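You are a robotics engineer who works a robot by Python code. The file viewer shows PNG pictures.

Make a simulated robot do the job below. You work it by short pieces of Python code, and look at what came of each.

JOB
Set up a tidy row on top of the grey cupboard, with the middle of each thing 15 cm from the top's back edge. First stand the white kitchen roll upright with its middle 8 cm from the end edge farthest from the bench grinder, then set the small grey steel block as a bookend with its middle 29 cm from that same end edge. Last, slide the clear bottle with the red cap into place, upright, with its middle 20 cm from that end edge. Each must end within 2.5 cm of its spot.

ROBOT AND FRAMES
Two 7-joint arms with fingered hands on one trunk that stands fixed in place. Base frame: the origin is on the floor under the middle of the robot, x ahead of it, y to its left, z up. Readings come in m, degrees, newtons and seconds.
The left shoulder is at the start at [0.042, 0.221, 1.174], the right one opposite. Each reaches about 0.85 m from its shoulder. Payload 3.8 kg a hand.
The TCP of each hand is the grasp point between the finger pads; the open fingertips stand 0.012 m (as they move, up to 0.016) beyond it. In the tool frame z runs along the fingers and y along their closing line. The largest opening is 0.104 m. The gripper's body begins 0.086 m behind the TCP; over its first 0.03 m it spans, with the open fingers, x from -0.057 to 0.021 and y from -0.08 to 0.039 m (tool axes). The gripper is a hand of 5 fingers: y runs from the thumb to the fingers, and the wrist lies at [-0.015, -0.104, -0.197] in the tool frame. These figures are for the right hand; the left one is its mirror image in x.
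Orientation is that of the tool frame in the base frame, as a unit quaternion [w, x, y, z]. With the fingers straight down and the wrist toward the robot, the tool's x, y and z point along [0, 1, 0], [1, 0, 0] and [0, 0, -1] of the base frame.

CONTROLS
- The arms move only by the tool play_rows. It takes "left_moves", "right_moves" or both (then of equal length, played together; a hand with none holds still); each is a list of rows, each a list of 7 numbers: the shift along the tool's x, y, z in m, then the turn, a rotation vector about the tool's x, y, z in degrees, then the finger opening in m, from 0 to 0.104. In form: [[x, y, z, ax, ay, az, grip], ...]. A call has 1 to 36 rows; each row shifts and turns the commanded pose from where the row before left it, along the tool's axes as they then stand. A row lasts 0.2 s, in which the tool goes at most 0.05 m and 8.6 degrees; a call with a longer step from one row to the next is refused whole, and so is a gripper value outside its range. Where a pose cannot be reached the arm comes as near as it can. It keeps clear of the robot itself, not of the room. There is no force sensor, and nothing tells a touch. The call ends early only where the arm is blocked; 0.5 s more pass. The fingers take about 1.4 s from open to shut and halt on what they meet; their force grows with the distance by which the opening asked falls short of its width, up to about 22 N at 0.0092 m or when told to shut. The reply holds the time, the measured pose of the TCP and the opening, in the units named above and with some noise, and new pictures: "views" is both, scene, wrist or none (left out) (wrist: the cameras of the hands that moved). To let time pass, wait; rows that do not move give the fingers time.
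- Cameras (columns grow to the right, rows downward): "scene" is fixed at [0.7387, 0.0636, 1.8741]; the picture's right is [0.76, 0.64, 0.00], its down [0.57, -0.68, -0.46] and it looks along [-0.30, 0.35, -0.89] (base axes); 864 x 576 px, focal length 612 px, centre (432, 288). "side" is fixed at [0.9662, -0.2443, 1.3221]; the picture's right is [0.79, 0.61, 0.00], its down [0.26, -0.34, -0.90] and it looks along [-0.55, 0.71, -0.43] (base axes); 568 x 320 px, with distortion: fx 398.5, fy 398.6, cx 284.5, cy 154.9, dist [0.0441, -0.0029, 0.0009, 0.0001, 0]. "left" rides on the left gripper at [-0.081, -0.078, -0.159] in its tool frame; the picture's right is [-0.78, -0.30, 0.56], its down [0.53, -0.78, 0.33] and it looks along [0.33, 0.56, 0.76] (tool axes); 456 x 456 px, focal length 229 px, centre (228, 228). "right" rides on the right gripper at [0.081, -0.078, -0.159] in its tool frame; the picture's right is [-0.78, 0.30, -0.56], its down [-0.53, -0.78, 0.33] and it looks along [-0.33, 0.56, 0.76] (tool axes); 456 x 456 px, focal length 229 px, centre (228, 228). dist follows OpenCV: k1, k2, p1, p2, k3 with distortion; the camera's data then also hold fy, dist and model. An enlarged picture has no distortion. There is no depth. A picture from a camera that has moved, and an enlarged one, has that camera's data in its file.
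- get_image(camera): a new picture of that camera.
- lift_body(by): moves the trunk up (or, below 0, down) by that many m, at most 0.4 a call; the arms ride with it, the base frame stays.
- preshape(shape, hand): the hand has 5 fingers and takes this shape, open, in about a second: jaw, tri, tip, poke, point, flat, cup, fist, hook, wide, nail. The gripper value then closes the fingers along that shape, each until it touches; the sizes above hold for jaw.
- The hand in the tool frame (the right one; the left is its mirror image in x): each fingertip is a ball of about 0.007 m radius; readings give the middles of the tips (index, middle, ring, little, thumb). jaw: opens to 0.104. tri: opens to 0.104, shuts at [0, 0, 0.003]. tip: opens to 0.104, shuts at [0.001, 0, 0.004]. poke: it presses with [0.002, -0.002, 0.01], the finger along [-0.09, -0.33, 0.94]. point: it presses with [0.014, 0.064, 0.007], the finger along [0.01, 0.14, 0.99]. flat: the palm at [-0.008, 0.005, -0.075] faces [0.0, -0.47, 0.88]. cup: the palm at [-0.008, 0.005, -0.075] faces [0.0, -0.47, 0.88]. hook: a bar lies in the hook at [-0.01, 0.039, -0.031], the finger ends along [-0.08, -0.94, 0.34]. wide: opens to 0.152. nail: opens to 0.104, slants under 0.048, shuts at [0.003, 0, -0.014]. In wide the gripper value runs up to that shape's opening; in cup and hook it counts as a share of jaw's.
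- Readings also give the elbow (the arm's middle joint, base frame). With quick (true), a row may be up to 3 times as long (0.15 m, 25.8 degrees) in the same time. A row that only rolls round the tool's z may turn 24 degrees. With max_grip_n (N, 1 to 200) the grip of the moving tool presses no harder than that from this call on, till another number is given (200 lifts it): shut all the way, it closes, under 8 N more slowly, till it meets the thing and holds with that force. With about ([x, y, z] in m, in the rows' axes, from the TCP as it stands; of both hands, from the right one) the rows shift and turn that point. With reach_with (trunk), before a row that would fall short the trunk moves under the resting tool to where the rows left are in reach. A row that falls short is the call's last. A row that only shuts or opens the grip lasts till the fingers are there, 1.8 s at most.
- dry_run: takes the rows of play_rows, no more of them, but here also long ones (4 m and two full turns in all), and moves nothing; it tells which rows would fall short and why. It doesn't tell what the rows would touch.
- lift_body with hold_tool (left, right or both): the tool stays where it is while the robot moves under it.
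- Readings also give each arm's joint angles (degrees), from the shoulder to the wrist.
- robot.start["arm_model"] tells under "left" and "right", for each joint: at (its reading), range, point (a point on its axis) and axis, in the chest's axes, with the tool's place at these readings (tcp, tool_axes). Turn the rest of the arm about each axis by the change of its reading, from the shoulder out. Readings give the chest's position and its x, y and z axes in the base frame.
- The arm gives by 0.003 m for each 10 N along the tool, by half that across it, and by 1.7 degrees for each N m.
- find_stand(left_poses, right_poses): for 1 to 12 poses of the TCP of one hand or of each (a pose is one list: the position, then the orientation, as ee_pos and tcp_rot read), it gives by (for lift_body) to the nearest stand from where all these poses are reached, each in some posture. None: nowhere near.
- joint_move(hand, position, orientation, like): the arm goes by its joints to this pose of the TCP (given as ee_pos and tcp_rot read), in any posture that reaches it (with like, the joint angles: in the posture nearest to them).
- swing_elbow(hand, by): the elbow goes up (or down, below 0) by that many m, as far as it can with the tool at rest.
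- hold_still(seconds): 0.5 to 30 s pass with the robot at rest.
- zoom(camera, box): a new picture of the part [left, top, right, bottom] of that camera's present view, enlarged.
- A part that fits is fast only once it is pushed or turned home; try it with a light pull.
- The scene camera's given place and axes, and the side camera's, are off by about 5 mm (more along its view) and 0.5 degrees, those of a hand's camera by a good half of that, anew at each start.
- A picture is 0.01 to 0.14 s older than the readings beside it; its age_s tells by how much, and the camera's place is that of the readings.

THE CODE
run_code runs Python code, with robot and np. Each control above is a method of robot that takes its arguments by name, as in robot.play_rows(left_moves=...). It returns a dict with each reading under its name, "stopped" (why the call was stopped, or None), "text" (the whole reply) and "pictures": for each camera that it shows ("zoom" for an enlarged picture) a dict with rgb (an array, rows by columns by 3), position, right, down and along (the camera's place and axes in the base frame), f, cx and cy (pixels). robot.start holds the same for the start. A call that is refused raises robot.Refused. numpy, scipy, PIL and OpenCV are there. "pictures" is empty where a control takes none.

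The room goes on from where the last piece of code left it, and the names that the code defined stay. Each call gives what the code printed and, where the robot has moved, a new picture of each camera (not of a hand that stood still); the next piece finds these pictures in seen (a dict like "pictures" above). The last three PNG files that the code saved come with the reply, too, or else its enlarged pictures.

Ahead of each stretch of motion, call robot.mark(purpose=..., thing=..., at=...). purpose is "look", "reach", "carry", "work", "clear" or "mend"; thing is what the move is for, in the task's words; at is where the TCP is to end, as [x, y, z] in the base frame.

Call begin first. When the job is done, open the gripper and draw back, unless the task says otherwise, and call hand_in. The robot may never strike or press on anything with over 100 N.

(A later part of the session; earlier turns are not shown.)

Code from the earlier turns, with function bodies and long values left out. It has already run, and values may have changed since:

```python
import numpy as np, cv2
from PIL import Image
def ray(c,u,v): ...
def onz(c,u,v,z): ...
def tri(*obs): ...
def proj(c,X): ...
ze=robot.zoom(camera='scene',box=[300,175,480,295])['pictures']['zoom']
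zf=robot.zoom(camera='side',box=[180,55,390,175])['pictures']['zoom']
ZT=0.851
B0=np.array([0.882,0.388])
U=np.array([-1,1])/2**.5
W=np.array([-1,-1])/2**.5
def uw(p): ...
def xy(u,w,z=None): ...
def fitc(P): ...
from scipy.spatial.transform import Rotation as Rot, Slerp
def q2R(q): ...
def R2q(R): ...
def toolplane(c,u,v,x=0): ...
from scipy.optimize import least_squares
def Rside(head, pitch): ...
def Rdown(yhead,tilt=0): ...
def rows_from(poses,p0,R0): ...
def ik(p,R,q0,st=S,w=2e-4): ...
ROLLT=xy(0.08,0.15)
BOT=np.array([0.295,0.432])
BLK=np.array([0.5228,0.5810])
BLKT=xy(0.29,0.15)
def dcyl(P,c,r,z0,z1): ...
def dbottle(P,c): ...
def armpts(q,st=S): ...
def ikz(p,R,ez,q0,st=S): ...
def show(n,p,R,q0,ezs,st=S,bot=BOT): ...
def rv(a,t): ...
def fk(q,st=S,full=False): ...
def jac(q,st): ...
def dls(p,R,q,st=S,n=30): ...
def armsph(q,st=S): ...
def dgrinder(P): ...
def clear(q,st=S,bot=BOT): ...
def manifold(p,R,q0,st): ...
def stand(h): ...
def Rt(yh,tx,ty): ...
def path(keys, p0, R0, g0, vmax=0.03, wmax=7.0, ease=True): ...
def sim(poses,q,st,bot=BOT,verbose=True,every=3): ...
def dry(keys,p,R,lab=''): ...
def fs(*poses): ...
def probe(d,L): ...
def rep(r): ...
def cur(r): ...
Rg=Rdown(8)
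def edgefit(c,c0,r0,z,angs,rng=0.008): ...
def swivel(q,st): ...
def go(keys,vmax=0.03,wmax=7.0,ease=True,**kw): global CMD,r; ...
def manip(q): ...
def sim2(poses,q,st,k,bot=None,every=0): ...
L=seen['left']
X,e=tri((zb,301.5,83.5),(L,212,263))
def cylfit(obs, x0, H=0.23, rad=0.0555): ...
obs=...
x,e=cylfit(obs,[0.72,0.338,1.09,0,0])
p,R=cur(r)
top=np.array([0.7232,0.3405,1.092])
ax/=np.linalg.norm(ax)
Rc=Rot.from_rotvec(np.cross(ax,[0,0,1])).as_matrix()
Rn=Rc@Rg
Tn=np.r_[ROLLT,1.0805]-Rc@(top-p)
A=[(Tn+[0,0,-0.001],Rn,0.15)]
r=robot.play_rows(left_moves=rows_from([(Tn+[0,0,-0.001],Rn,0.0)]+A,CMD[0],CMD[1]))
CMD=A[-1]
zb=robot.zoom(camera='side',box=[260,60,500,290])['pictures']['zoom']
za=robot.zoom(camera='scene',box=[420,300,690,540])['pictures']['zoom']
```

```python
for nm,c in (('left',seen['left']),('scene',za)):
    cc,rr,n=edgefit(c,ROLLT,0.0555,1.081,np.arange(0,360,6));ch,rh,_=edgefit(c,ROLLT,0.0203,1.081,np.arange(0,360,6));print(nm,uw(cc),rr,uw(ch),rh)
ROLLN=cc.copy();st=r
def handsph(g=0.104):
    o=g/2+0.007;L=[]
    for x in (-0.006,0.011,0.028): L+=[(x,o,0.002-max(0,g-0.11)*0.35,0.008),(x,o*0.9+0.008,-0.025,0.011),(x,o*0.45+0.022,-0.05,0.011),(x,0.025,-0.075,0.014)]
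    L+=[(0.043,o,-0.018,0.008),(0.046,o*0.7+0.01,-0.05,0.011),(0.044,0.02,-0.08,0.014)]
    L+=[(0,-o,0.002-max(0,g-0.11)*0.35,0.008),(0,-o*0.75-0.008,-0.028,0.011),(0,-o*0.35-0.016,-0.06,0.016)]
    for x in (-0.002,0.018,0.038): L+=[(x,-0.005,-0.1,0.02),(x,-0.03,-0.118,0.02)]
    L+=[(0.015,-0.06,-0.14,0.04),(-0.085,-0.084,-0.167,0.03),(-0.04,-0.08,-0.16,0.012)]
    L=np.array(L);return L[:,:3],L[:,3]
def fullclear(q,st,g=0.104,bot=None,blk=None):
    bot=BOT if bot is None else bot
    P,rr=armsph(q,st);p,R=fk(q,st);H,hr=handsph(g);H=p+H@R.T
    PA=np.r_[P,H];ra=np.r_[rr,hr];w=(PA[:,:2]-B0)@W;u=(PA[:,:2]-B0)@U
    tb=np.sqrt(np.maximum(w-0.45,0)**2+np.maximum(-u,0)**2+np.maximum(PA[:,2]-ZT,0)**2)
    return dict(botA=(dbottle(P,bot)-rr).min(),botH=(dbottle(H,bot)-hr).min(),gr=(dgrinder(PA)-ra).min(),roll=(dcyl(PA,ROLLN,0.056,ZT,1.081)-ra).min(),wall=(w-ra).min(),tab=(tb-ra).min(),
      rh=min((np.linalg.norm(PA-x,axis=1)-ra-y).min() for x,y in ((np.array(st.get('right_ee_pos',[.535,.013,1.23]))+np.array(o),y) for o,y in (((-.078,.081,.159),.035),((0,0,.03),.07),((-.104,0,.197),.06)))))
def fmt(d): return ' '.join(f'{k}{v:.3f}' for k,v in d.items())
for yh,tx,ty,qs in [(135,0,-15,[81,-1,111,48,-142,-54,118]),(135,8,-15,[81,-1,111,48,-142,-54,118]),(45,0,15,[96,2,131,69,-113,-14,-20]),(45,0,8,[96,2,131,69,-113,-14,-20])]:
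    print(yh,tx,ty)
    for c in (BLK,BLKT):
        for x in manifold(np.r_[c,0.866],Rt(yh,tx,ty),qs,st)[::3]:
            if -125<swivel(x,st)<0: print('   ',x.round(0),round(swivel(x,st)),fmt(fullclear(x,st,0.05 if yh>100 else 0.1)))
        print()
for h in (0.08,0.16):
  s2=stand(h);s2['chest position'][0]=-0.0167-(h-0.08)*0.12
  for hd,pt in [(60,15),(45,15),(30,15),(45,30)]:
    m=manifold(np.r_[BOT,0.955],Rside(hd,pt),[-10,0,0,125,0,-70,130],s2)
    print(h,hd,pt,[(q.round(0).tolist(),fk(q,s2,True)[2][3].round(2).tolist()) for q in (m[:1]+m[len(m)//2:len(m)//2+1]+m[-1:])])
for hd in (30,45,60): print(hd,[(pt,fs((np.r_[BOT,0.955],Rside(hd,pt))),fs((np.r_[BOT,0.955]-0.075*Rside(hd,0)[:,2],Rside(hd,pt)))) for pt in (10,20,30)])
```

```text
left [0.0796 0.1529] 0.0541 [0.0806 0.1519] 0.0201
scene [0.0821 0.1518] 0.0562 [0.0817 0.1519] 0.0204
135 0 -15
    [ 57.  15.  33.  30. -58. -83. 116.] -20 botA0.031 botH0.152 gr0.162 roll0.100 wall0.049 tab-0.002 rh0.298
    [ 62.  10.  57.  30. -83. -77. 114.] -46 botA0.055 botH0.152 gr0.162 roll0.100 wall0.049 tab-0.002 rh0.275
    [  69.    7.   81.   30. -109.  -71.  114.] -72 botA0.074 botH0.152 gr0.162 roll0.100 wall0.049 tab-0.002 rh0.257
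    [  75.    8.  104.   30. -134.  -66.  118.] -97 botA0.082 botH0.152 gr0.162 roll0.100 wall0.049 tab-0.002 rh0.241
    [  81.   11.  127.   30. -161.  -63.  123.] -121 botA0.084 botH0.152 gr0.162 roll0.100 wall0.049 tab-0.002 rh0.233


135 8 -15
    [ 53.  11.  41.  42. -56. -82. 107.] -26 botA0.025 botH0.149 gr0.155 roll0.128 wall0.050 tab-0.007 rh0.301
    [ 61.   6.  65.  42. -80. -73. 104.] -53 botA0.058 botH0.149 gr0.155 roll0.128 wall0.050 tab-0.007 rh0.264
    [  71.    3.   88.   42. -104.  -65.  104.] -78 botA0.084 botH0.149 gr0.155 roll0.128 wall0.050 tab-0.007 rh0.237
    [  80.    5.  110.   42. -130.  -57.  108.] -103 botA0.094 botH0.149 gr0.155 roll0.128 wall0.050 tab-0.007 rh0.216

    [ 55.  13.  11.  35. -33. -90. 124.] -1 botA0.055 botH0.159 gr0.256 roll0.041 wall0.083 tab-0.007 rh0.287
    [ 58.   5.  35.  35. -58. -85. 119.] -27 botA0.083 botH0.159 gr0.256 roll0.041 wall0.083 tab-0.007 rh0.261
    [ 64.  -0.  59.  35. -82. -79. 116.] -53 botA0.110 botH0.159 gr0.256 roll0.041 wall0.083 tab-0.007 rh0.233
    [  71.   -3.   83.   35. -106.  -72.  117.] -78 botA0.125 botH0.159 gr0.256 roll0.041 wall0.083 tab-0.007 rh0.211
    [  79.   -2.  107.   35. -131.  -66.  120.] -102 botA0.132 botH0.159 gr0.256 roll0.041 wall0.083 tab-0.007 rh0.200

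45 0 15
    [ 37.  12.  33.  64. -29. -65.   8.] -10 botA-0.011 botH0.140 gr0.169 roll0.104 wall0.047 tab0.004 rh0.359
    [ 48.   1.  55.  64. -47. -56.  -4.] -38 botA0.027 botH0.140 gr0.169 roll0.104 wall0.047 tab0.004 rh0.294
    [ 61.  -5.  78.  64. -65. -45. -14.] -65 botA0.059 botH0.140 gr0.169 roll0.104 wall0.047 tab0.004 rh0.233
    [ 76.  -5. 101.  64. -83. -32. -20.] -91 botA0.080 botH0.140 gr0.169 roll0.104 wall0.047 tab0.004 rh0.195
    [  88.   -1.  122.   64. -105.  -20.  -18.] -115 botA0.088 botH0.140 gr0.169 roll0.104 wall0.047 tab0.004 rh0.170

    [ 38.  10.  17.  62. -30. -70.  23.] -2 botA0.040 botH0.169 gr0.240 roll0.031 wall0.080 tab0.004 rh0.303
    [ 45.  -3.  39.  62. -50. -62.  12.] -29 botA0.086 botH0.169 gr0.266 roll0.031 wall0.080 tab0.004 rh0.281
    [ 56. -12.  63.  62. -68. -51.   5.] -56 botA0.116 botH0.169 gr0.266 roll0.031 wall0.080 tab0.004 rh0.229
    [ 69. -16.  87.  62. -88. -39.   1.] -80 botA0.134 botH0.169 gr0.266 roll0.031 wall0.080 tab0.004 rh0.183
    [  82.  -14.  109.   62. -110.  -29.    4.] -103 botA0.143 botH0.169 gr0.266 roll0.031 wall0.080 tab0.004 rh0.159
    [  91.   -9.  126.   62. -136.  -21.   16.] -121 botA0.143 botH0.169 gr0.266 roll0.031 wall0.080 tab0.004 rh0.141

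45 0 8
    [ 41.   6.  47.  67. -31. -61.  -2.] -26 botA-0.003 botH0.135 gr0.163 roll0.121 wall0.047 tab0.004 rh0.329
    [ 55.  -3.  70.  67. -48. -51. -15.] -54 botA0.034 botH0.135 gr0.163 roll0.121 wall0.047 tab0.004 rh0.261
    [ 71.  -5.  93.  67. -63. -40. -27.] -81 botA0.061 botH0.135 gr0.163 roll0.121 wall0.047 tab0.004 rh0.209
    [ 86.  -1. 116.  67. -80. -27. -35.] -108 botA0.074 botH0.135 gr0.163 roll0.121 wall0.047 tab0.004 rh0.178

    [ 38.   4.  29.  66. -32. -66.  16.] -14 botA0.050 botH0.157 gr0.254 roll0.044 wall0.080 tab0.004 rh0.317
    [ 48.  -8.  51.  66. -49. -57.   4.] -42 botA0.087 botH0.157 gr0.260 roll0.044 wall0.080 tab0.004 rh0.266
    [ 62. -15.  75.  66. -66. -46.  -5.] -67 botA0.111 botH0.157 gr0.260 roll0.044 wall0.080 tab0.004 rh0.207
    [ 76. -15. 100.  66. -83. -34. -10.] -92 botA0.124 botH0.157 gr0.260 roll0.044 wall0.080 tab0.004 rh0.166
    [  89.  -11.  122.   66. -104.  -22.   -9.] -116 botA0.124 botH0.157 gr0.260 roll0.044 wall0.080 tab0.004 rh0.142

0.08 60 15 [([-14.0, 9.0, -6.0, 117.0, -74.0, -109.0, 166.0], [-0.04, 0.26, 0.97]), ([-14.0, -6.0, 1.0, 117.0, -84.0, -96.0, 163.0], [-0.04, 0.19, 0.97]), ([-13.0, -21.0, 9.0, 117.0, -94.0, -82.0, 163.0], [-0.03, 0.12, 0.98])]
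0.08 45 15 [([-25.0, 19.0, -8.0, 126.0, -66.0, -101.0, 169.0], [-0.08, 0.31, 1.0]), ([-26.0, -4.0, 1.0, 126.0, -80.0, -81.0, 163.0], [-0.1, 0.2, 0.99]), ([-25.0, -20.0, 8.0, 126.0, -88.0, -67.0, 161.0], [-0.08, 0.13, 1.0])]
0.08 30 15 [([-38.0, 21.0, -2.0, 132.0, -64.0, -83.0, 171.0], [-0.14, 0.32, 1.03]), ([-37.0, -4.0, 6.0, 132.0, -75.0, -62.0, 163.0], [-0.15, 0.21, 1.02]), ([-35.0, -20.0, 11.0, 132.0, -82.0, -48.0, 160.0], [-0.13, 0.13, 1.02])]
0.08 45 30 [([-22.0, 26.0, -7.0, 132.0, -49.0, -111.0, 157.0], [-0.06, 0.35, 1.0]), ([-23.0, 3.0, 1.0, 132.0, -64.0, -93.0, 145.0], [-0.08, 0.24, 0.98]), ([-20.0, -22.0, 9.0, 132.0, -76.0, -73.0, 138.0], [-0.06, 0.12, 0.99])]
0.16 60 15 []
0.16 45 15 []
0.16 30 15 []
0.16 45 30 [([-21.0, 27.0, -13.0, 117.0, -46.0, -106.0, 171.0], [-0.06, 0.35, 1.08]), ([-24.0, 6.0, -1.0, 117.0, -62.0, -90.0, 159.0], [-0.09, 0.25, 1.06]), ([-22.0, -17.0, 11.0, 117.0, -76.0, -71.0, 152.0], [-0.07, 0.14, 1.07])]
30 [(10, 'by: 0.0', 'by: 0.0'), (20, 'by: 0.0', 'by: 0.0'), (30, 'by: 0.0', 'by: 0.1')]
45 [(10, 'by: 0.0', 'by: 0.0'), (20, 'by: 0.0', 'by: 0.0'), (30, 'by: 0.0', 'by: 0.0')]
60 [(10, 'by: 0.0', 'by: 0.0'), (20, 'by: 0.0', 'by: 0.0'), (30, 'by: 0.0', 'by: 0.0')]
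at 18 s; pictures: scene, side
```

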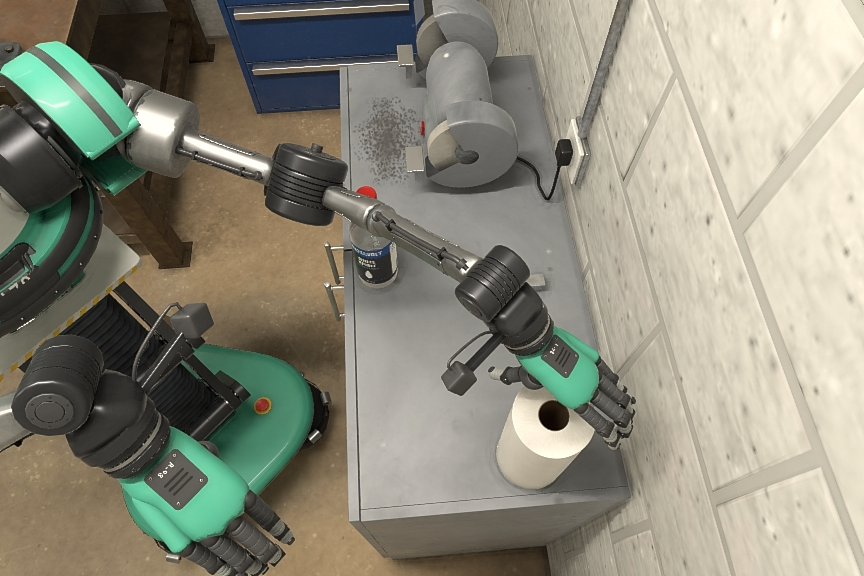

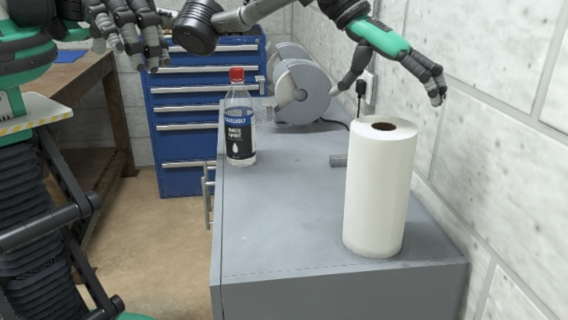

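```python
qn=np.array(r['left_joint angles']);Rb=Rt(45,0,12)
def iksw(p,R,sw,qs,st):
    m=manifold(p,R,qs,st);return m[int(np.argmin([abs(swivel(x,st)-sw) for x in m]))]
for zz in (0.95,1.0,1.06):
  for sw in (-80,-100):
    q1=iksw(np.r_[BLK,zz],Rb,sw,[80,-5,95,65,-80,-35,-20],st)
    C=[fullclear(qn+t*(q1-qn),st,0.15) for t in np.linspace(0,1,31)]
    print(zz,sw,q1.round(0),fmt({k:min(c[k] for c in C) for k in C[0]}))
    if sw==-100: print('   ',[fk(qn+t*(q1-qn),st)[0].round(3).tolist() for t in (0.1,0.2,0.35,0.5,0.75)])
    A=path([(np.r_[BLK,0.868],Rb,0.1)],np.r_[BLK,zz],Rb,0.1)
    A2=path([(np.r_[BLK,0.888],Rb,0),(np.r_[BLKT,0.888],Rb,0),(np.r_[BLKT,0.868],Rb,0)],np.r_[BLK,0.868],Rb,0)
    for k in (0,0.08):
        q,mn,me,_=sim2(A,q1,st,k);q2,mn2,me2,_=sim2(A2,q,st,k);print('      k',k,round(swivel(q,st)),mn,round(swivel(q2,st)),mn2)
zd=robot.zoom(camera='side',box=[300,130,390,185])['pictures']['zoom']
```

```text
0.95 -80 [ 78.  -9.  90.  74. -72. -46. -27.] botA0.065 botH0.145 gr0.168 roll0.045 wall-0.059 tab0.101 rh0.145
      k 0 -81 [0.069  0.1846] -82 [0.0768 0.1847]
      k 0.08 -62 [0.0511 0.1847] -37 [0.0531 0.1847]
0.95 -100 [ 89.  -8. 104.  74. -84. -36. -30.] botA0.065 botH0.145 gr0.162 roll0.045 wall-0.072 tab0.102 rh0.145
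    [[0.739, 0.349, 1.206], [0.745, 0.388, 1.282], [0.724, 0.474, 1.35], [0.682, 0.569, 1.346], [0.602, 0.657, 1.186]]
      k 0 -98 [0.0805 0.1846] -95 [0.0837 0.1847]
      k 0.08 -79 [0.067  0.1847] -52 [0.0708 0.1847]
1.0 -80 [ 82. -10.  87.  77. -75. -50. -28.] botA0.065 botH0.145 gr0.172 roll0.045 wall-0.049 tab0.151 rh0.145
      k 0 -82 [0.0691 0.1847] -82 [0.077  0.1847]
      k 0.08 -54 [0.0427 0.1847] -30 [0.0433 0.1847]
1.0 -100 [ 93.  -9. 102.  77. -87. -41. -30.] botA0.065 botH0.145 gr0.170 roll0.045 wall-0.061 tab0.151 rh0.126
    [[0.739, 0.347, 1.211], [0.743, 0.384, 1.293], [0.719, 0.467, 1.372], [0.674, 0.562, 1.376], [0.594, 0.651, 1.228]]
      k 0 -98 [0.0805 0.1847] -95 [0.0837 0.1847]
      k 0.08 -71 [0.0602 0.1847] -45 [0.0633 0.1847]
1.06 -80 [ 87. -10.  84.  78. -79. -56. -28.] botA0.065 botH0.149 gr0.181 roll0.045 wall-0.037 tab0.211 rh0.137
      k 0 -82 [0.0692 0.1847] -82 [0.077  0.1847]
      k 0.08 -47 [0.0332 0.1847] -24 [0.033  0.1847]
1.06 -100 [ 98. -10.  98.  78. -91. -46. -29.] botA0.065 botH0.149 gr0.181 roll0.045 wall-0.047 tab0.211 rh0.109
    [[0.738, 0.346, 1.216], [0.741, 0.381, 1.303], [0.713, 0.462, 1.39], [0.664, 0.554, 1.404], [0.585, 0.643, 1.272]]
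      k 0 -99 [0.0805 0.1847] -96 [0.0838 0.1847]
      k 0.08 -63 [0.0527 0.1847] -38 [0.0551 0.1847]
at 18 s; pictures: 214_zoom.png
```

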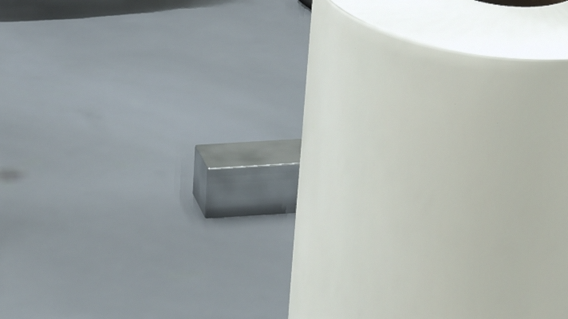

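```python
pn,Rn_=cur(r);qF=iksw(np.r_[BLK,0.95],Rb,-95,[80,-5,95,65,-80,-35,-20],st)
def jseg(qa,qb,n=17):
    C=[fullclear(qa+t*(qb-qa),st,0.15) for t in np.linspace(0,1,n)];P=np.array([fk(qa+t*(qb-qa),st)[0] for t in np.linspace(0,1,n)])
    return {k:min(c[k] for c in C) for k in C[0]},np.linalg.norm(np.diff(P,axis=0),axis=1).sum(),P
res=[]
for u_ in (0.2,0.26):
 for w_ in (0.17,0.21,0.25):
  for z_ in (1.04,1.1):
    pm=xy(u_,w_,z_);Rm=Slerp([0,1],Rot.from_matrix([Rn_,Rb]))(0.5).as_matrix()
    m=manifold(pm,Rm,qn,st);sw=np.array([swivel(x,st) for x in m])
    for s_ in (-15,-30,-45):
        qm=m[int(np.argmin(abs(sw-s_)))];c1,l1,_=jseg(qn,qm,9);c2,l2,_=jseg(qm,qF,9)
        c={k:min(c1[k],c2[k]) for k in c1};res.append((min(c['botA'],c['wall']+0.01,c['roll']+0.02),l1+l2,u_,w_,z_,s_,qm,Rm,c))
res.sort(key=lambda x:-(x[0]-0.05*x[1]))
for x in res[:8]: print(round(x[0],3),round(x[1],3),x[2:6],x[6].round(0),fmt(x[8]))
print(qF.round(0),fmt(fullclear(qF,st,0.15)))
```

```text
0.035 0.567 (0.26, 0.17, 1.04, -45) [ 59. -13.  48.  86. -39. -79. -25.] botA0.065 botH0.145 gr0.164 roll0.045 wall0.025 tab0.102 rh0.115
0.035 0.572 (0.26, 0.21, 1.04, -30) [ 47. -10.  35.  96. -31. -88. -18.] botA0.065 botH0.129 gr0.140 roll0.033 wall0.025 tab0.102 rh0.085
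0.035 0.6 (0.26, 0.21, 1.1, -30) [ 54.  -9.  34.  96. -34. -94. -20.] botA0.065 botH0.134 gr0.145 roll0.045 wall0.025 tab0.102 rh0.093
0.035 0.6 (0.2, 0.21, 1.04, -45) [ 57. -21.  43.  88. -45. -78. -18.] botA0.065 botH0.145 gr0.168 roll0.019 wall0.025 tab0.102 rh0.087
0.035 0.611 (0.2, 0.25, 1.04, -30) [ 46. -19.  30.  97. -38. -86. -13.] botA0.065 botH0.133 gr0.156 roll0.020 wall0.025 tab0.102 rh0.047
0.035 0.611 (0.2, 0.25, 1.04, -45) [ 46. -19.  30.  97. -38. -86. -13.] botA0.065 botH0.133 gr0.156 roll0.020 wall0.025 tab0.102 rh0.047
0.035 0.626 (0.26, 0.25, 1.04, -30) [ 40. -12.  30. 106. -30. -92. -16.] botA0.063 botH0.106 gr0.123 roll0.021 wall0.025 tab0.102 rh0.059
0.035 0.627 (0.2, 0.21, 1.1, -45) [ 63. -20.  42.  88. -48. -84. -19.] botA0.065 botH0.145 gr0.168 roll0.036 wall0.025 tab0.102 rh0.096
[ 84.  -9.  97.  74. -78. -41. -28.] botA0.104 botH0.145 gr0.168 roll0.112 wall0.025 tab0.102 rh0.160
at 18 s; pictures: none, as the robot has not moved
```

```python
pm=xy(0.26,0.19,1.08);Rm=Slerp([0,1],Rot.from_matrix([Rn_,Rb]))(0.5).as_matrix();qm=iksw(pm,Rm,-36,qn,st)
pF=np.r_[BLK+0.022*W,0.95];qF=iksw(pF,Rb,-95,[80,-5,95,65,-80,-35,-20],st)
c1,l1,P1_=jseg(qn,qm);c2,l2,P2_=jseg(qm,qF);print(qm.round(0),fmt(c1),l1);print(qF.round(0),fmt(c2),l2);print(P1_[::3],P2_[::3])
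robot.mark(purpose='reach',thing='small grey steel block',at=[*map(float,BLK),0.868])
if min(c1.values())>0.035 and min(c2.values())>0.035:
    r=robot.joint_move(hand='left',position=pm.tolist(),orientation=R2q(Rm),like=qm.tolist());rep(r)
    qq=np.array(r['left_joint angles']);c2,l2,_=jseg(qq,qF);print(fmt(c2))
    if r['stopped'] is None and abs(qq-qm).max()<15 and min(c2.values())>0.035:
        r=robot.joint_move(hand='left',position=pF.tolist(),orientation=R2q(Rb),like=qF.tolist());rep(r);CMD=(pF,Rb,0.15);print(swivel(r['left_joint angles'],r))
```

```text
[ 55.  -9.  37.  91. -34. -89. -20.] botA0.065 botH0.158 gr0.246 roll0.045 wall0.061 tab0.217 rh0.103 0.32906476393019435
[ 84. -13.  98.  81. -75. -41. -33.] botA0.098 botH0.124 gr0.150 roll0.085 wall0.036 tab0.101 rh0.150 0.2440189709724987
[[0.714  0.3301 1.1173]
 [0.7191 0.2985 1.157 ]
 [0.7124 0.2992 1.187 ]
 [0.6922 0.3292 1.1939]
 [0.6539 0.377  1.1675]
 [0.5912 0.4249 1.1064]] [[0.5638 0.4375 1.08  ]
 [0.5515 0.4996 1.0743]
 [0.5336 0.5454 1.0555]
 [0.5165 0.5727 1.0271]
 [0.5057 0.5812 0.9938]
 [0.5049 0.5721 0.9603]]
stopped None t 21.2
tcp [0.5641, 0.4387, 1.0814] [-0.035, 0.528, 0.848, 0.029] open 0.1491 q [46.9, 6.8, 21.4, 91.0, -16.0, -96.0, -6.4] elb [0.2446, 0.2638, 1.0711]
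tips [[-0.0064, 0.0813, -0.0126], [0.0104, 0.0815, -0.0121], [0.0264, 0.0832, -0.0157], [0.0446, 0.0747, -0.0339], [0.0003, -0.0833, -0.0144]]
chest [-0.0176, -0.0002, 1.2577] [0.999, 0.0, -0.0439] clear [0.073 0.263]
botA0.073 botH0.124 gr0.124 roll0.085 wall0.014 tab0.101 rh0.150
at 21 s; pictures: scene, left, side
```

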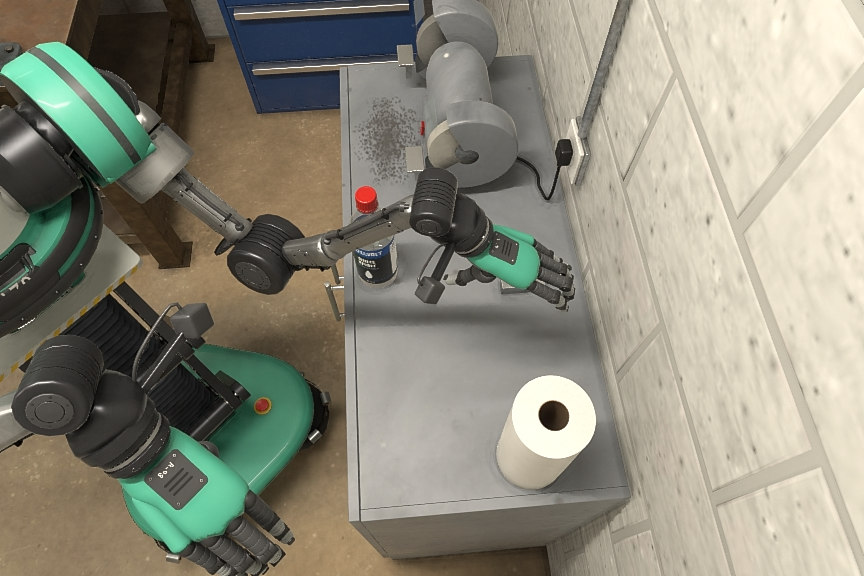

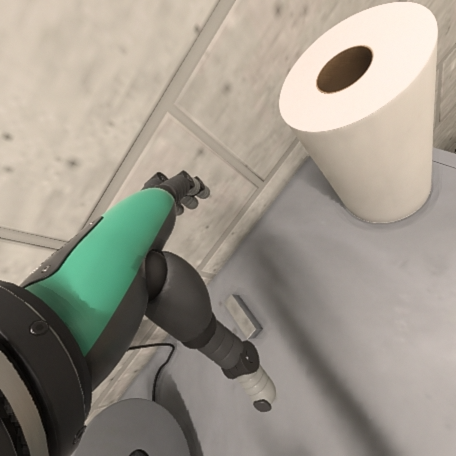

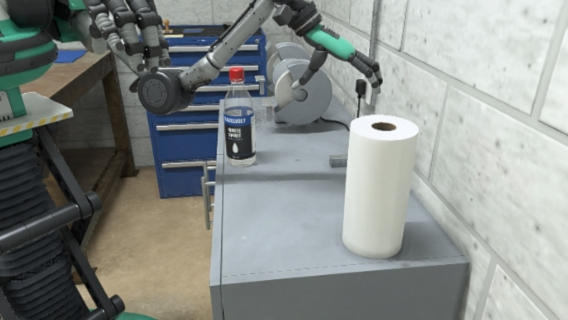

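```python
qq=np.array(r['left_joint angles']);print(swivel(qq,r))
for x in manifold(pm,Rm,qq,r)[::2]:
    if swivel(x,r)<15: print(x.round(0),round(swivel(x,r)),fk(x,r,True)[2][3].round(3),fmt(fullclear(x,r,0.15)))
r=robot.swing_elbow(hand='left',by=0.23);rep(r);print(r['text'][:200]);print(swivel(r['left_joint angles'],r))
```

```text
-10.184303611202571
[ 42.  25.   6.  91.   4. -98.  11.] 15 [0.214 0.346 1.073] botA0.012 botH0.158 gr0.191 roll0.085 wall0.091 tab0.168 rh0.198
[ 45.  13.  16.  91.  -9. -97.  -1.] -2 [0.234 0.293 1.067] botA0.052 botH0.158 gr0.237 roll0.085 wall0.091 tab0.168 rh0.198
[ 50.   1.  27.  91. -23. -94. -11.] -19 [0.254 0.239 1.077] botA0.095 botH0.158 gr0.292 roll0.085 wall0.091 tab0.187 rh0.198
[ 56.  -9.  38.  91. -35. -89. -21.] -35 [0.271 0.191 1.103] botA0.137 botH0.158 gr0.301 roll0.085 wall0.091 tab0.220 rh0.198
[ 65. -18.  51.  91. -47. -81. -29.] -52 [0.283 0.152 1.142] botA0.167 botH0.158 gr0.301 roll0.085 wall0.091 tab0.232 rh0.174
stopped None t 23.9
tcp [0.5641, 0.4383, 1.0812] [-0.034, 0.527, 0.849, 0.029] open 0.1491 q [83.4, 68.5, -75.7, 91.0, 55.3, -74.3, 49.3] elb [0.1541, 0.4839, 1.2437]
tips [[-0.0064, 0.0813, -0.0126], [0.0104, 0.0815, -0.0121], [0.0264, 0.0832, -0.0157], [0.0446, 0.0747, -0.0339], [0.0003, -0.0833, -0.0144]]
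chest [-0.0171, -0.0003, 1.2614] [0.9991, 0.0001, -0.043] clear [0.119 0.188]
time: 23.9
left_ee_pos: [0.5641, 0.4383, 1.0812]
left_tcp_rot: [-0.034, 0.527, 0.849, 0.029]
left_opening: 0.1491
left_shape: wide
left_fingertips: [[-0.0064, 0.0813, -0.0126], [0.0104, 0.0815, -0.012
83.64691401568687
at 24 s; pictures: scene, side
```

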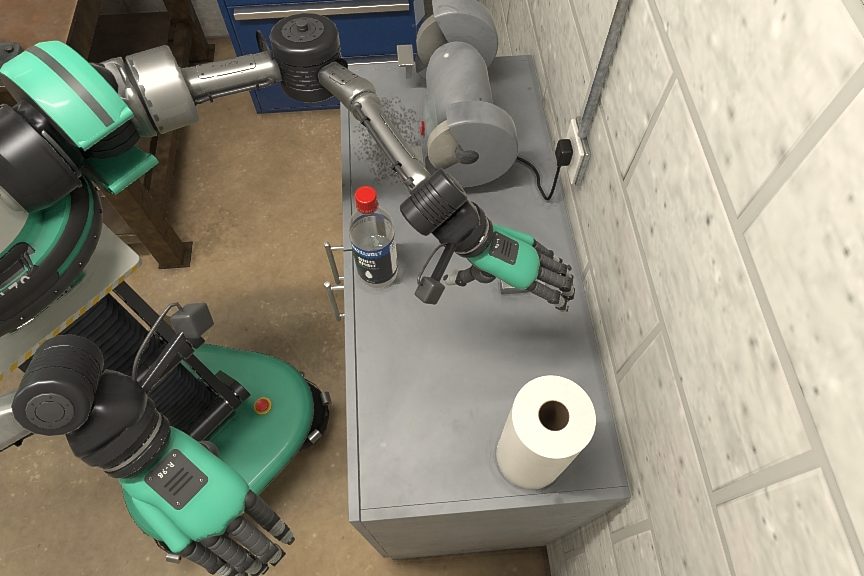

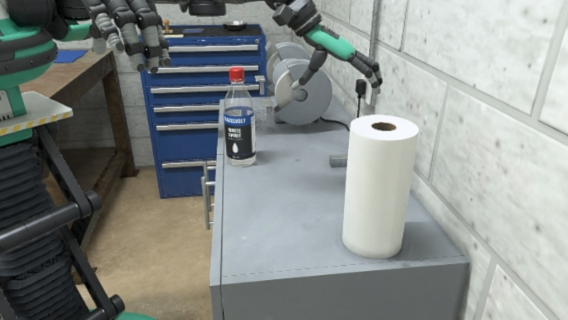

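```python
ze2=robot.zoom(camera='scene',box=[300,175,480,295])['pictures']['zoom']
zf2=robot.zoom(camera='side',box=[180,55,390,175])['pictures']['zoom']
def redc(c):
    a=c['rgb'].astype(int);m=(a[...,0]>120)&(a[...,0]>a[...,1]*2)&(a[...,0]>a[...,2]*2)
    n,l,s,ce=cv2.connectedComponentsWithStats(m.astype(np.uint8));i=1+np.argmax(s[1:,4]);return ce[i].round(1),s[i]
print(redc(ze),redc(ze2));print(redc(zf),redc(zf2))
st=r;qn=np.array(r['left_joint angles'])
print([(round(swivel(x,st)),round(float(clear(x,st)[0]),3)) for x in manifold(pm,Rm,qn,st)])
```

```text
(array([317.2, 117.4]), array([  264,    54,   110,   131, 11123], dtype=int32)) (array([317. , 117.1]), array([  264,    53,   110,   132, 11127], dtype=int32))
(array([154.3,  49.3]), array([ 136,   33,   38,   37, 1149], dtype=int32)) (array([154.3,  49.3]), array([ 136,   33,   38,   37, 1149], dtype=int32))
[(111, 0.176), (106, 0.169), (102, 0.161), (98, 0.154), (94, 0.145), (91, 0.136), (87, 0.127), (84, 0.118), (80, 0.108), (76, 0.097), (72, 0.086), (66, 0.072), (60, 0.056), (54, 0.04), (46, 0.022), (39, 0.007), (31, -0.002), (22, 0.0), (14, 0.014), (6, 0.033), (-3, 0.054), (-11, 0.076), (-19, 0.097), (-28, 0.119), (-36, 0.139), (-44, 0.154), (-52, 0.169), (-60, 0.18)]
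at 24 s; pictures: 219_zoom.png, 220_zoom.png
```

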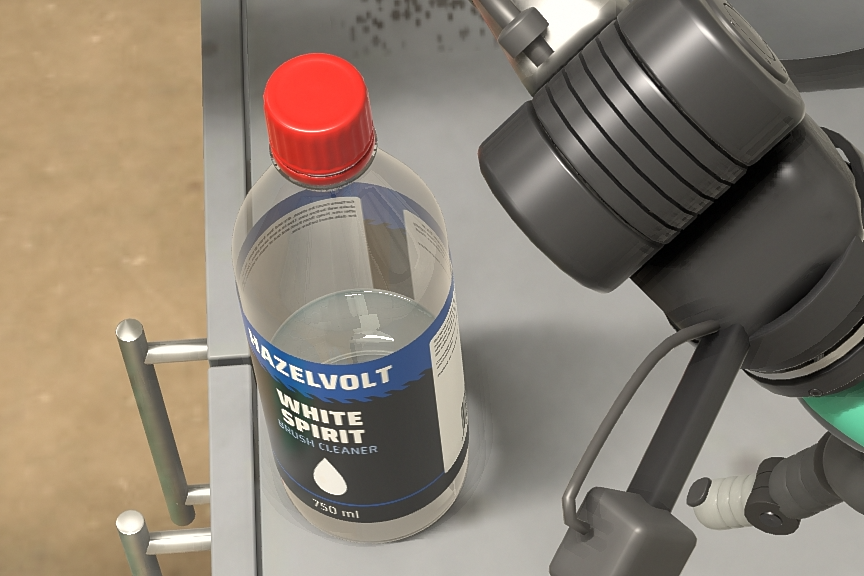

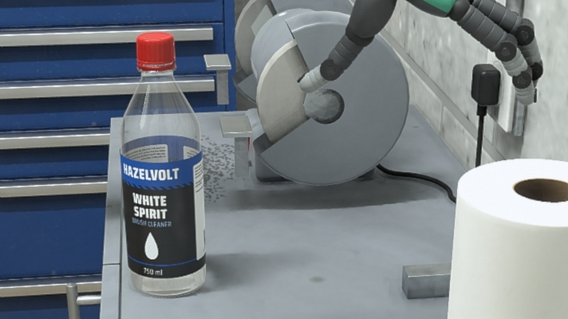

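```python
def stand(h):
    a=np.radians(6.5-49.5*h);return {'chest position':[0.0029-0.30*h+0.65*h*h,0.0,1.1772+h],'chest axes':[[np.cos(a),0,-np.sin(a)],[0,1,0],[np.sin(a),0,np.cos(a)]]}
for h in (0.083,0.13):
  s2=stand(h)
  for yh,tx,ty in [(-45,0,12),(-45,0,20),(-45,5,12),(-45,5,20),(-45,-5,20),(-45,10,10),(45,0,-15),(45,0,-30),(45,-8,-30),(45,5,-15)]:
    s=f'h{h} {yh} {tx} {ty}'
    for c in (BLK,BLKT):
        m=manifold(np.r_[c,0.868],Rt(yh,tx,ty),[80,60,-90,60,120 if yh<0 else 50,-50,-80 if yh<0 else 70],s2)
        if not m: s+=' | none';continue
        sw=np.array([swivel(x,s2) for x in m]);s+=' |'
        for t in (70,85,100,115):
            x=m[int(np.argmin(abs(sw-t)))];cl=clear(x,s2);s+=f' {swivel(x,s2):.0f}:{cl[0]:.3f}'
        x=m[int(np.argmin(abs(sw-100)))];s+=f' gr{clear(x,s2)[1]:.3f} {x.round(0)}'
    print(s)
```

```text
h0.083 -45 0 12 | 70:0.043 84:0.051 98:0.056 117:0.062 gr0.046 [ 61.  58. -75.  30. 133. -56. -99.] | 72:0.009 85:0.019 102:0.033 113:0.041 gr0.101 [ 68.  58. -88.  48. 130. -43. -82.]
h0.083 -45 0 20 | 68:0.061 87:0.077 102:0.082 116:0.085 gr0.035 [ 57.  67. -76.  48. 135. -42. -99.] | 72:0.017 84:0.023 99:0.032 117:0.042 gr0.093 [ 62.  64. -82.  59. 119. -33. -78.]
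h0.083 -45 5 12 | 72:0.041 86:0.049 99:0.056 117:0.063 gr0.059 [ 64.  59. -79.  34. 127. -54. -92.] | 73:0.001 86:0.014 97:0.026 114:0.043 gr0.108 [ 67.  57. -83.  48. 117. -45. -74.]
h0.083 -45 5 20 | 69:0.058 87:0.070 98:0.075 116:0.080 gr0.046 [ 56.  67. -71.  50. 120. -42. -89.] | 73:0.008 85:0.016 100:0.030 114:0.041 gr0.104 [ 67.  62. -86.  60. 110. -34. -68.]
h0.083 -45 -5 20 | 73:0.069 85:0.079 101:0.086 116:0.088 gr0.022 [  54.   67.  -72.   45.  143.  -44. -107.] | 71:0.019 83:0.030 98:0.036 115:0.042 gr0.081 [ 58.  64. -76.  58. 129. -33. -88.]
h0.083 -45 10 10 | 70:0.026 85:0.035 98:0.043 112:0.050 gr0.077 [ 67.  55. -81.  29. 121. -57. -88.] | 71:-0.009 85:0.007 97:0.022 116:0.042 gr0.123 [ 70.  53. -86.  43. 113. -50. -70.]
h0.083 45 0 -15 | 72:0.038 85:0.050 99:0.059 116:0.061 gr0.055 [ 45.  73. -64.  69.  60. -31.  61.] | 73:-0.012 85:-0.006 99:0.003 116:0.021 gr0.107 [ 61.  66. -82.  74.  48. -38.  82.]
h0.083 45 0 -30 | 72:0.056 87:0.065 101:0.071 114:0.074 gr0.023 [ 34.  74. -56.  66.  88. -17.  41.] | 73:-0.007 85:0.006 99:0.017 113:0.020 gr0.083 [ 49.  69. -72.  74.  51. -22.  84.]
h0.083 45 -8 -30 | 71:0.045 86:0.051 100:0.055 114:0.057 gr0.025 [ 21.  74. -44.  72.  47. -12.  79.] | 69:-0.027 87:-0.016 99:-0.005 115:0.007 gr0.086 [ 44.  70. -69.  79.  20. -23. 111.]
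h0.083 45 5 -15 | 74:0.049 86:0.060 100:0.065 115:0.069 gr0.057 [ 53.  71. -72.  64.  74. -34.  50.] | 69:-0.008 87:0.003 102:0.016 116:0.030 gr0.112 [ 68.  65. -90.  70.  61. -38.  73.]
h0.13 -45 0 12 | none | 73:0.001 88:0.014 102:0.025 115:0.034 gr0.126 [ 61.  47. -85.  30. 137. -45. -94.]
h0.13 -45 0 20 | 73:0.050 87:0.058 100:0.063 112:0.067 gr0.051 [  52.   56.  -73.   31.  139.  -45. -109.] | 66:-0.001 87:0.016 98:0.026 114:0.036 gr0.110 [ 55.  55. -78.  47. 126. -33. -88.]
h0.13 -45 5 12 | none | 67:-0.003 82:0.011 103:0.030 117:0.039 gr0.140 [ 63.  46. -89.  31. 131. -45. -87.]
h0.13 -45 5 20 | 68:0.044 82:0.053 102:0.063 114:0.067 gr0.063 [  54.   57.  -77.   35.  132.  -42. -100.] | 68:-0.006 82:0.009 100:0.028 117:0.041 gr0.124 [ 59.  54. -84.  48. 117. -33. -79.]
h0.13 -45 -5 20 | 68:0.045 83:0.052 98:0.057 111:0.060 gr0.038 [  50.   53.  -69.   23.  145.  -50. -117.] | 71:0.009 84:0.018 102:0.029 112:0.034 gr0.100 [  55.   56.  -81.   45.  142.  -33. -101.]
h0.13 -45 10 10 | none | 73:0.010 89:0.020 96:0.025 119:0.039 gr0.161 [ 64.  40. -83.  21. 119. -51. -83.]
h0.13 45 0 -15 | 66:0.034 88:0.049 99:0.053 113:0.057 gr0.066 [ 42.  65. -66.  58.  61. -26.  58.] | 70:-0.024 83:-0.013 101:0.006 117:0.023 gr0.128 [ 56.  59. -84.  64.  46. -32.  83.]
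h0.13 45 0 -30 | 71:0.051 86:0.061 98:0.066 114:0.071 gr0.031 [ 31.  65. -54.  54.  98. -16.  26.] | 69:-0.005 83:0.006 100:0.012 117:0.016 gr0.097 [ 45.  62. -74.  63.  51. -17.  82.]
h0.13 45 -8 -30 | 73:0.040 87:0.046 100:0.051 115:0.055 gr0.033 [ 26.  67. -53.  60.  48.  -7.  76.] | 69:-0.027 87:-0.012 101:-0.001 117:0.001 gr0.100 [ 42.  63. -73.  68.  11. -19. 120.]
h0.13 45 5 -15 | 68:0.042 83:0.050 101:0.059 116:0.065 gr0.069 [ 49.  64. -73.  53.  77. -29.  45.] | 67:-0.018 87:0.001 99:0.014 117:0.032 gr0.128 [ 57.  57. -83.  59.  60. -34.  69.]
at 24 s; pictures: none, as the robot has not moved
```

```python
Rb=Rt(-45,0,18);CMD=(pm,Rm,0.15)
Rh=Slerp([0,1],Rot.from_matrix([Rm,Rb]))(0.7).as_matrix()
G2=np.r_[BLK,ZT+0.019]+np.r_[0.004*W,0]
K=[(xy(0.35,0.14,1.02),Rh,0.08),(G2+[0,0,0.055],Rb,0.06)]
A=path(K,*CMD,vmax=0.03,wmax=7.5)
Dn=path([(G2,Rb,0.06)],*A[-1]);T2=np.r_[BLKT,ZT+0.019]+np.r_[0.004*W,0]
Cy=path([(G2+[0,0,0.025],Rb,0),(T2+[0,0,0.025],Rb,0),(T2,Rb,0)],G2,Rb,0)
ok=True
for k in (0,0.08):
    q,mn,me,Q=sim2(A,qn,st,k);C=[fullclear(x,st,a[2]) for x,a in zip(Q,A)];c={n:min(y[n] for y in C) for n in C[0]};ok&=min(c.values())>0.03
    print(k,len(A),q.round(0),round(swivel(q,st)),me,fmt(c))
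    q,mn,me,Q=sim2(Dn,q,st,k);print('  down',q.round(0),round(swivel(q,st)),mn)
    q,mn,me,Q=sim2(Cy,q,st,k);print('  carry',q.round(0),round(swivel(q,st)),mn)
robot.mark(purpose='reach',thing='small grey steel block',at=G2.tolist())
if ok:
    go(K,vmax=0.03,wmax=7.5)
```

```text
0 12 [ 62.  73. -75.  56. 127. -47. -88.] 98 0.0001585754937307889 botA0.105 botH0.063 gr0.054 roll0.087 wall0.078 tab0.062 rh0.207
  down [ 57.  67. -75.  47. 133. -44. -97.] 101 [0.0817 0.0359]
  carry [ 63.  63. -81.  59. 119. -35. -77.] 99 [0.0338 0.04  ]
0.08 12 [ 39.  68. -37.  56. 107. -54. -84.] 80 0.00019796076327366767 botA0.093 botH0.063 gr0.046 roll0.087 wall0.078 tab0.062 rh0.207
  down [ 35.  59. -27.  47. 100. -55. -90.] 70 [0.0652 0.0317]
  carry [ 35.  52. -26.  59.  84. -51. -72.] 63 [0.0098 0.0328]
stopped None t 26.8
tcp [0.5211, 0.5786, 0.9253] [-0.059, 0.913, 0.376, 0.144] open 0.0579 q [62.0, 73.1, -74.8, 56.3, 126.5, -46.7, -88.2] elb [0.1223, 0.4912, 1.2094]
tips [[-0.006, 0.0363, 0.0037], [0.0109, 0.0374, 0.0041], [0.027, 0.0376, 0.0001], [0.0438, 0.0399, -0.0123], [-0.0003, -0.0364, 0.0024]]
chest [-0.0179, -0.0004, 1.2619] [0.9991, 0.0, -0.0426] clear [0.104 0.054]
12 rows; err [0.0011 0.0004 0.0003] [-0.1 -0.1  0.2] swivel 98
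at 27 s; pictures: scene, left, side
```

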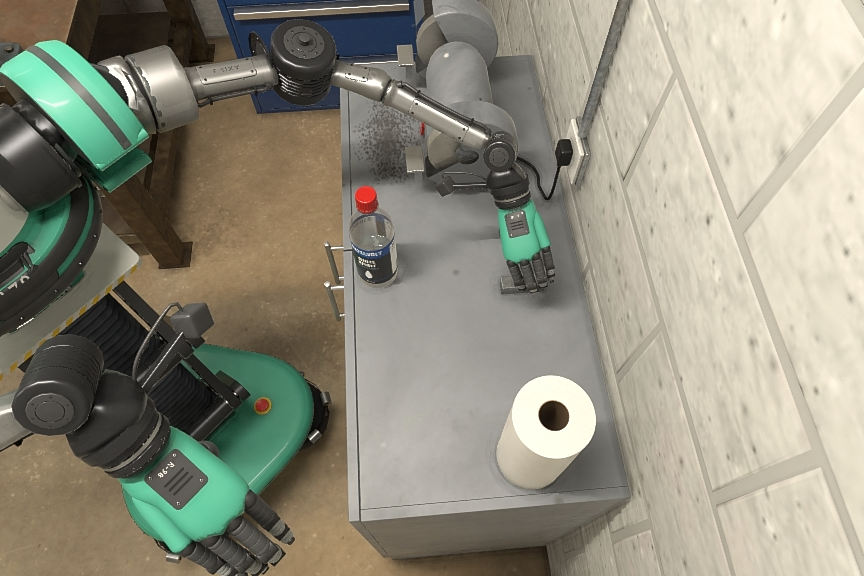

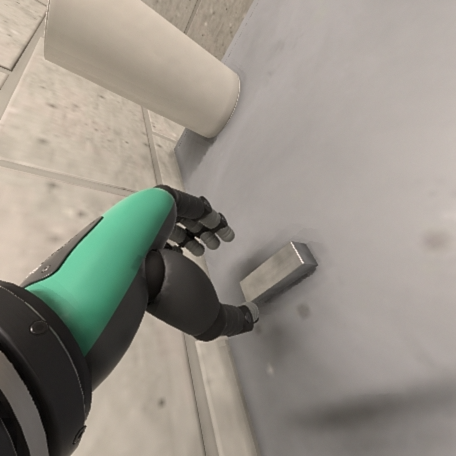

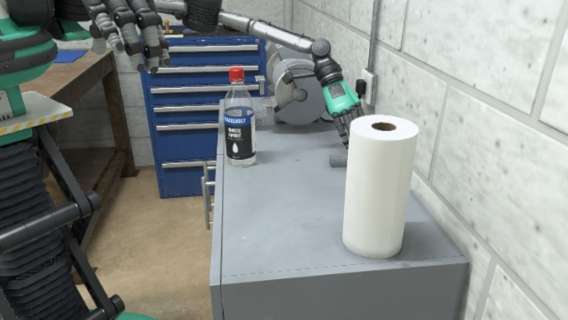

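```python
zc=robot.zoom(camera='left',box=[225,220,335,330])['pictures']['zoom']
im=zc['rgb'].copy()
for du in (-0.0125,0.0125):
  for dw in (-0.04,0.04):
    for z in (ZT,ZT+0.025):
        u,v=proj(zc,np.r_[BLK+du*U+dw*W,z]);cv2.circle(im,(int(round(u)),int(round(v))),2,(255,0,0),-1)
Image.fromarray(cv2.resize(im,None,fx=2,fy=2)).save('blk.png')
```

```text
at 27 s; pictures: blk.png
```

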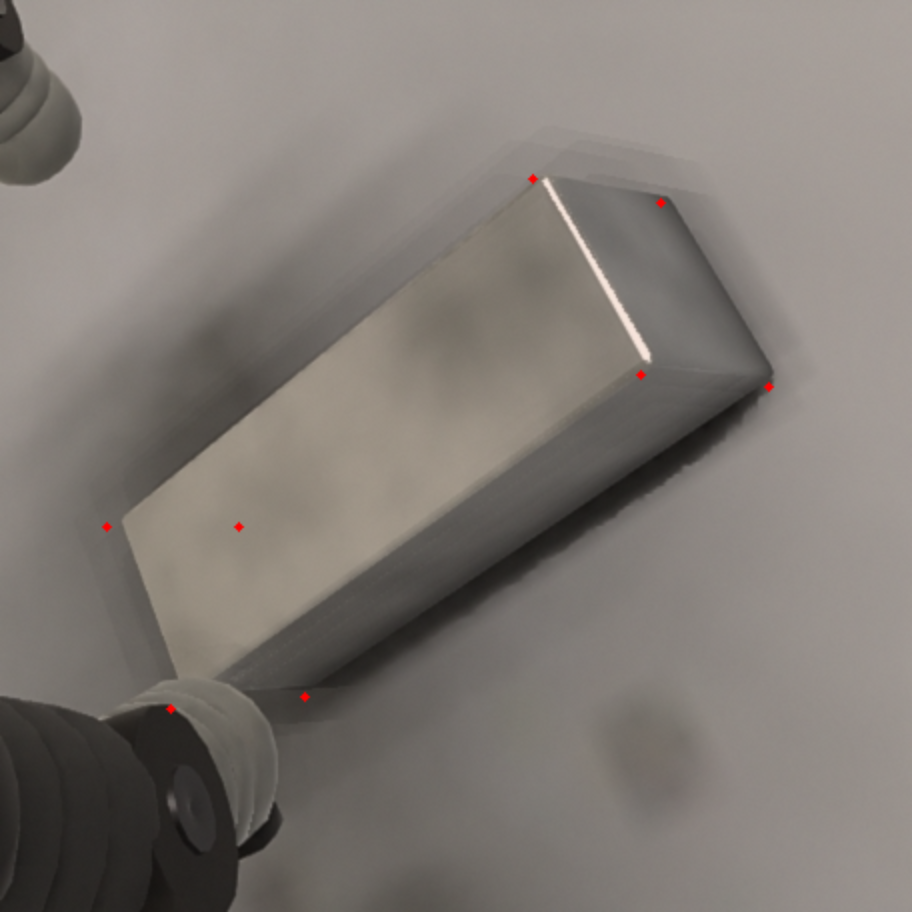

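```python
BLK=BLK+0.0015*W;G2=np.r_[BLK+0.002*W,0.8685]
robot.mark(purpose='reach',thing='small grey steel block',at=G2.tolist())
go([(G2,Rb,0.055)],vmax=0.018)
if r['stopped'] is None:
    r=robot.play_rows(left_moves=[[0,0,0,0,0,0,0.0]],max_grip_n=200);rep(r);CMD=(CMD[0],CMD[1],0.0)
zc=robot.zoom(camera='left',box=[170,190,310,330])['pictures']['zoom']
za=robot.zoom(camera='scene',box=[465,230,585,310])['pictures']['zoom']
```

```text
stopped None t 28.2
tcp [0.5202, 0.5783, 0.8677] [-0.061, 0.913, 0.377, 0.145] open 0.0554 q [55.4, 66.6, -72.1, 47.2, 131.4, -44.7, -96.5] elb [0.1391, 0.4794, 1.1796]
tips [[-0.0055, 0.0347, 0.0043], [0.0114, 0.035, 0.0043], [0.0263, 0.0361, 0.0001], [0.0422, 0.0368, -0.0121], [-0.0004, -0.0355, 0.0022]]
chest [-0.0179, -0.0004, 1.2618] [0.9991, 0.0, -0.0426] clear [0.081 0.036]
5 rows; err [-0.0001 -0.0002 -0.0008] [0.1 0.1 0.1] swivel 99
stopped None t 30.3
tcp [0.5201, 0.5783, 0.868] [-0.061, 0.913, 0.376, 0.145] open 0.0183 q [55.4, 66.6, -72.1, 47.3, 131.4, -44.7, -96.6] elb [0.1396, 0.4769, 1.1809]
tips [[-0.0059, 0.0157, 0.004], [0.011, 0.0153, 0.0038], [0.0273, 0.0155, -0.0003], [0.0434, 0.013, -0.0117], [-0.001, -0.0179, 0.0024]]
chest [-0.018, -0.0004, 1.2618] [0.9991, 0.0001, -0.0425] clear [0.081 0.036]
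at 30 s; pictures: scene, left, side, 228_zoom.png, 229_zoom.png
```

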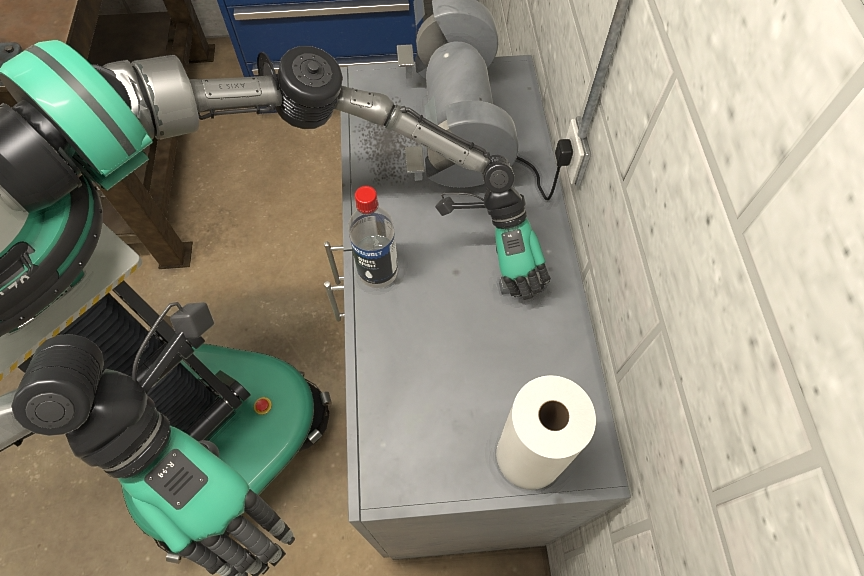

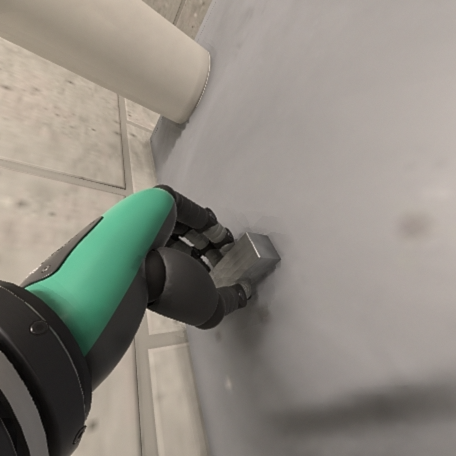

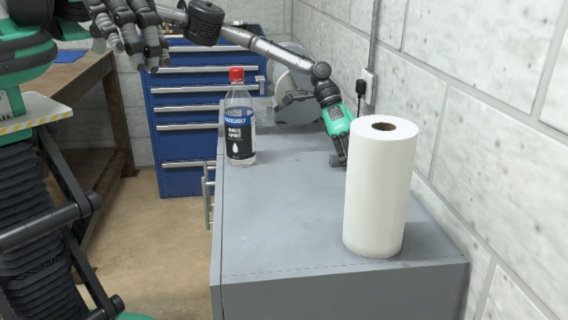

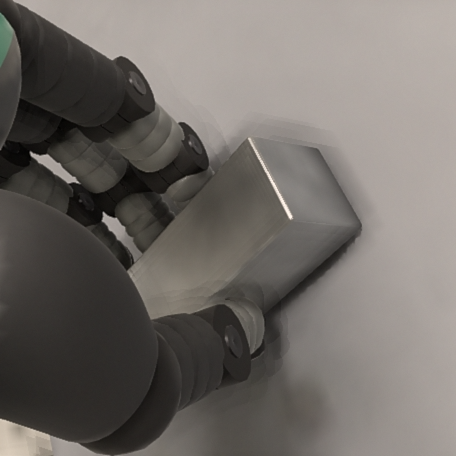

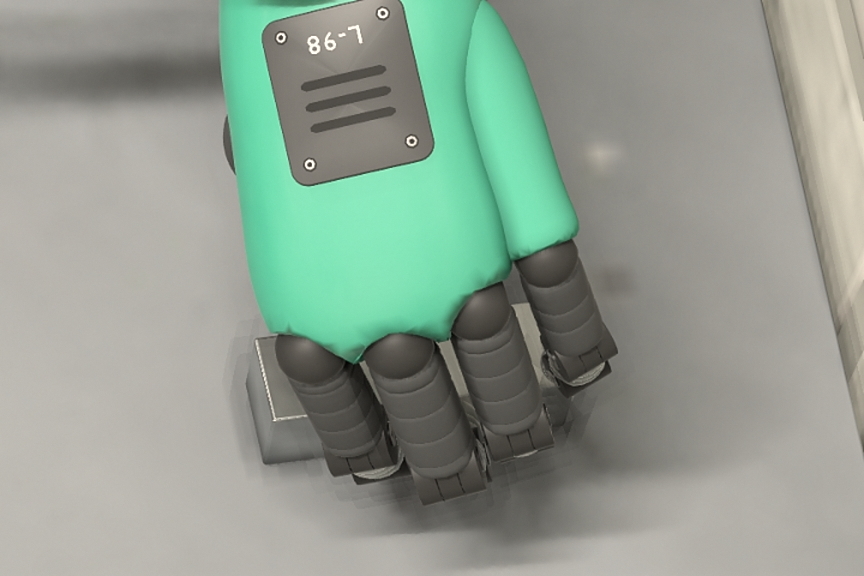

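```python
zc0=zc
T2=np.r_[BLKT+0.002*W,0.8685]
K=[(G2+[0.003,-0.005,0.02],Rb,0.0),(G2*0.3+T2*0.7+[0,0,0.024],Rb,0.0),(T2+[0,0,0.011],Rb,0.0)]
A=path(K,*CMD,vmax=0.016);q,mn,me,Q=sim2(A+path([(T2,Rb,0)],*A[-1]),r['left_joint angles'],r,0);print(q.round(0),mn)
robot.mark(purpose='carry',thing='small grey steel block',at=T2.tolist())
if mn.min()>0.025: go(K,vmax=0.016)
zc=robot.zoom(camera='left',box=[170,190,310,330])['pictures']['zoom']
za=robot.zoom(camera='scene',box=[455,290,575,370])['pictures']['zoom']
zb=robot.zoom(camera='side',box=[200,20,400,210])['pictures']['zoom']
```

```text
[ 61.  62. -78.  57. 119. -36. -78.] [0.0313 0.0378]
stopped None t 32.9
tcp [0.57, 0.4845, 0.8802] [-0.06, 0.914, 0.375, 0.144] open 0.0164 q [63.3, 64.1, -80.1, 60.0, 117.8, -36.2, -75.5] elb [0.1604, 0.4712, 1.1883]
tips [[-0.005, 0.0165, 0.0034], [0.0115, 0.0156, 0.0042], [0.028, 0.0126, -0.0009], [0.0433, 0.0114, -0.0118], [-0.001, -0.0179, 0.0024]]
chest [-0.0164, -0.0003, 1.2603] [0.999, 0.0, -0.0436] clear [0.037 0.095]
10 rows; err [ 0.0005 -0.0011  0.0007] [-0.  -0.1  0.4] swivel 98
at 33 s; pictures: scene, left, side, 233_zoom.png, 234_zoom.png, 235_zoom.png
```

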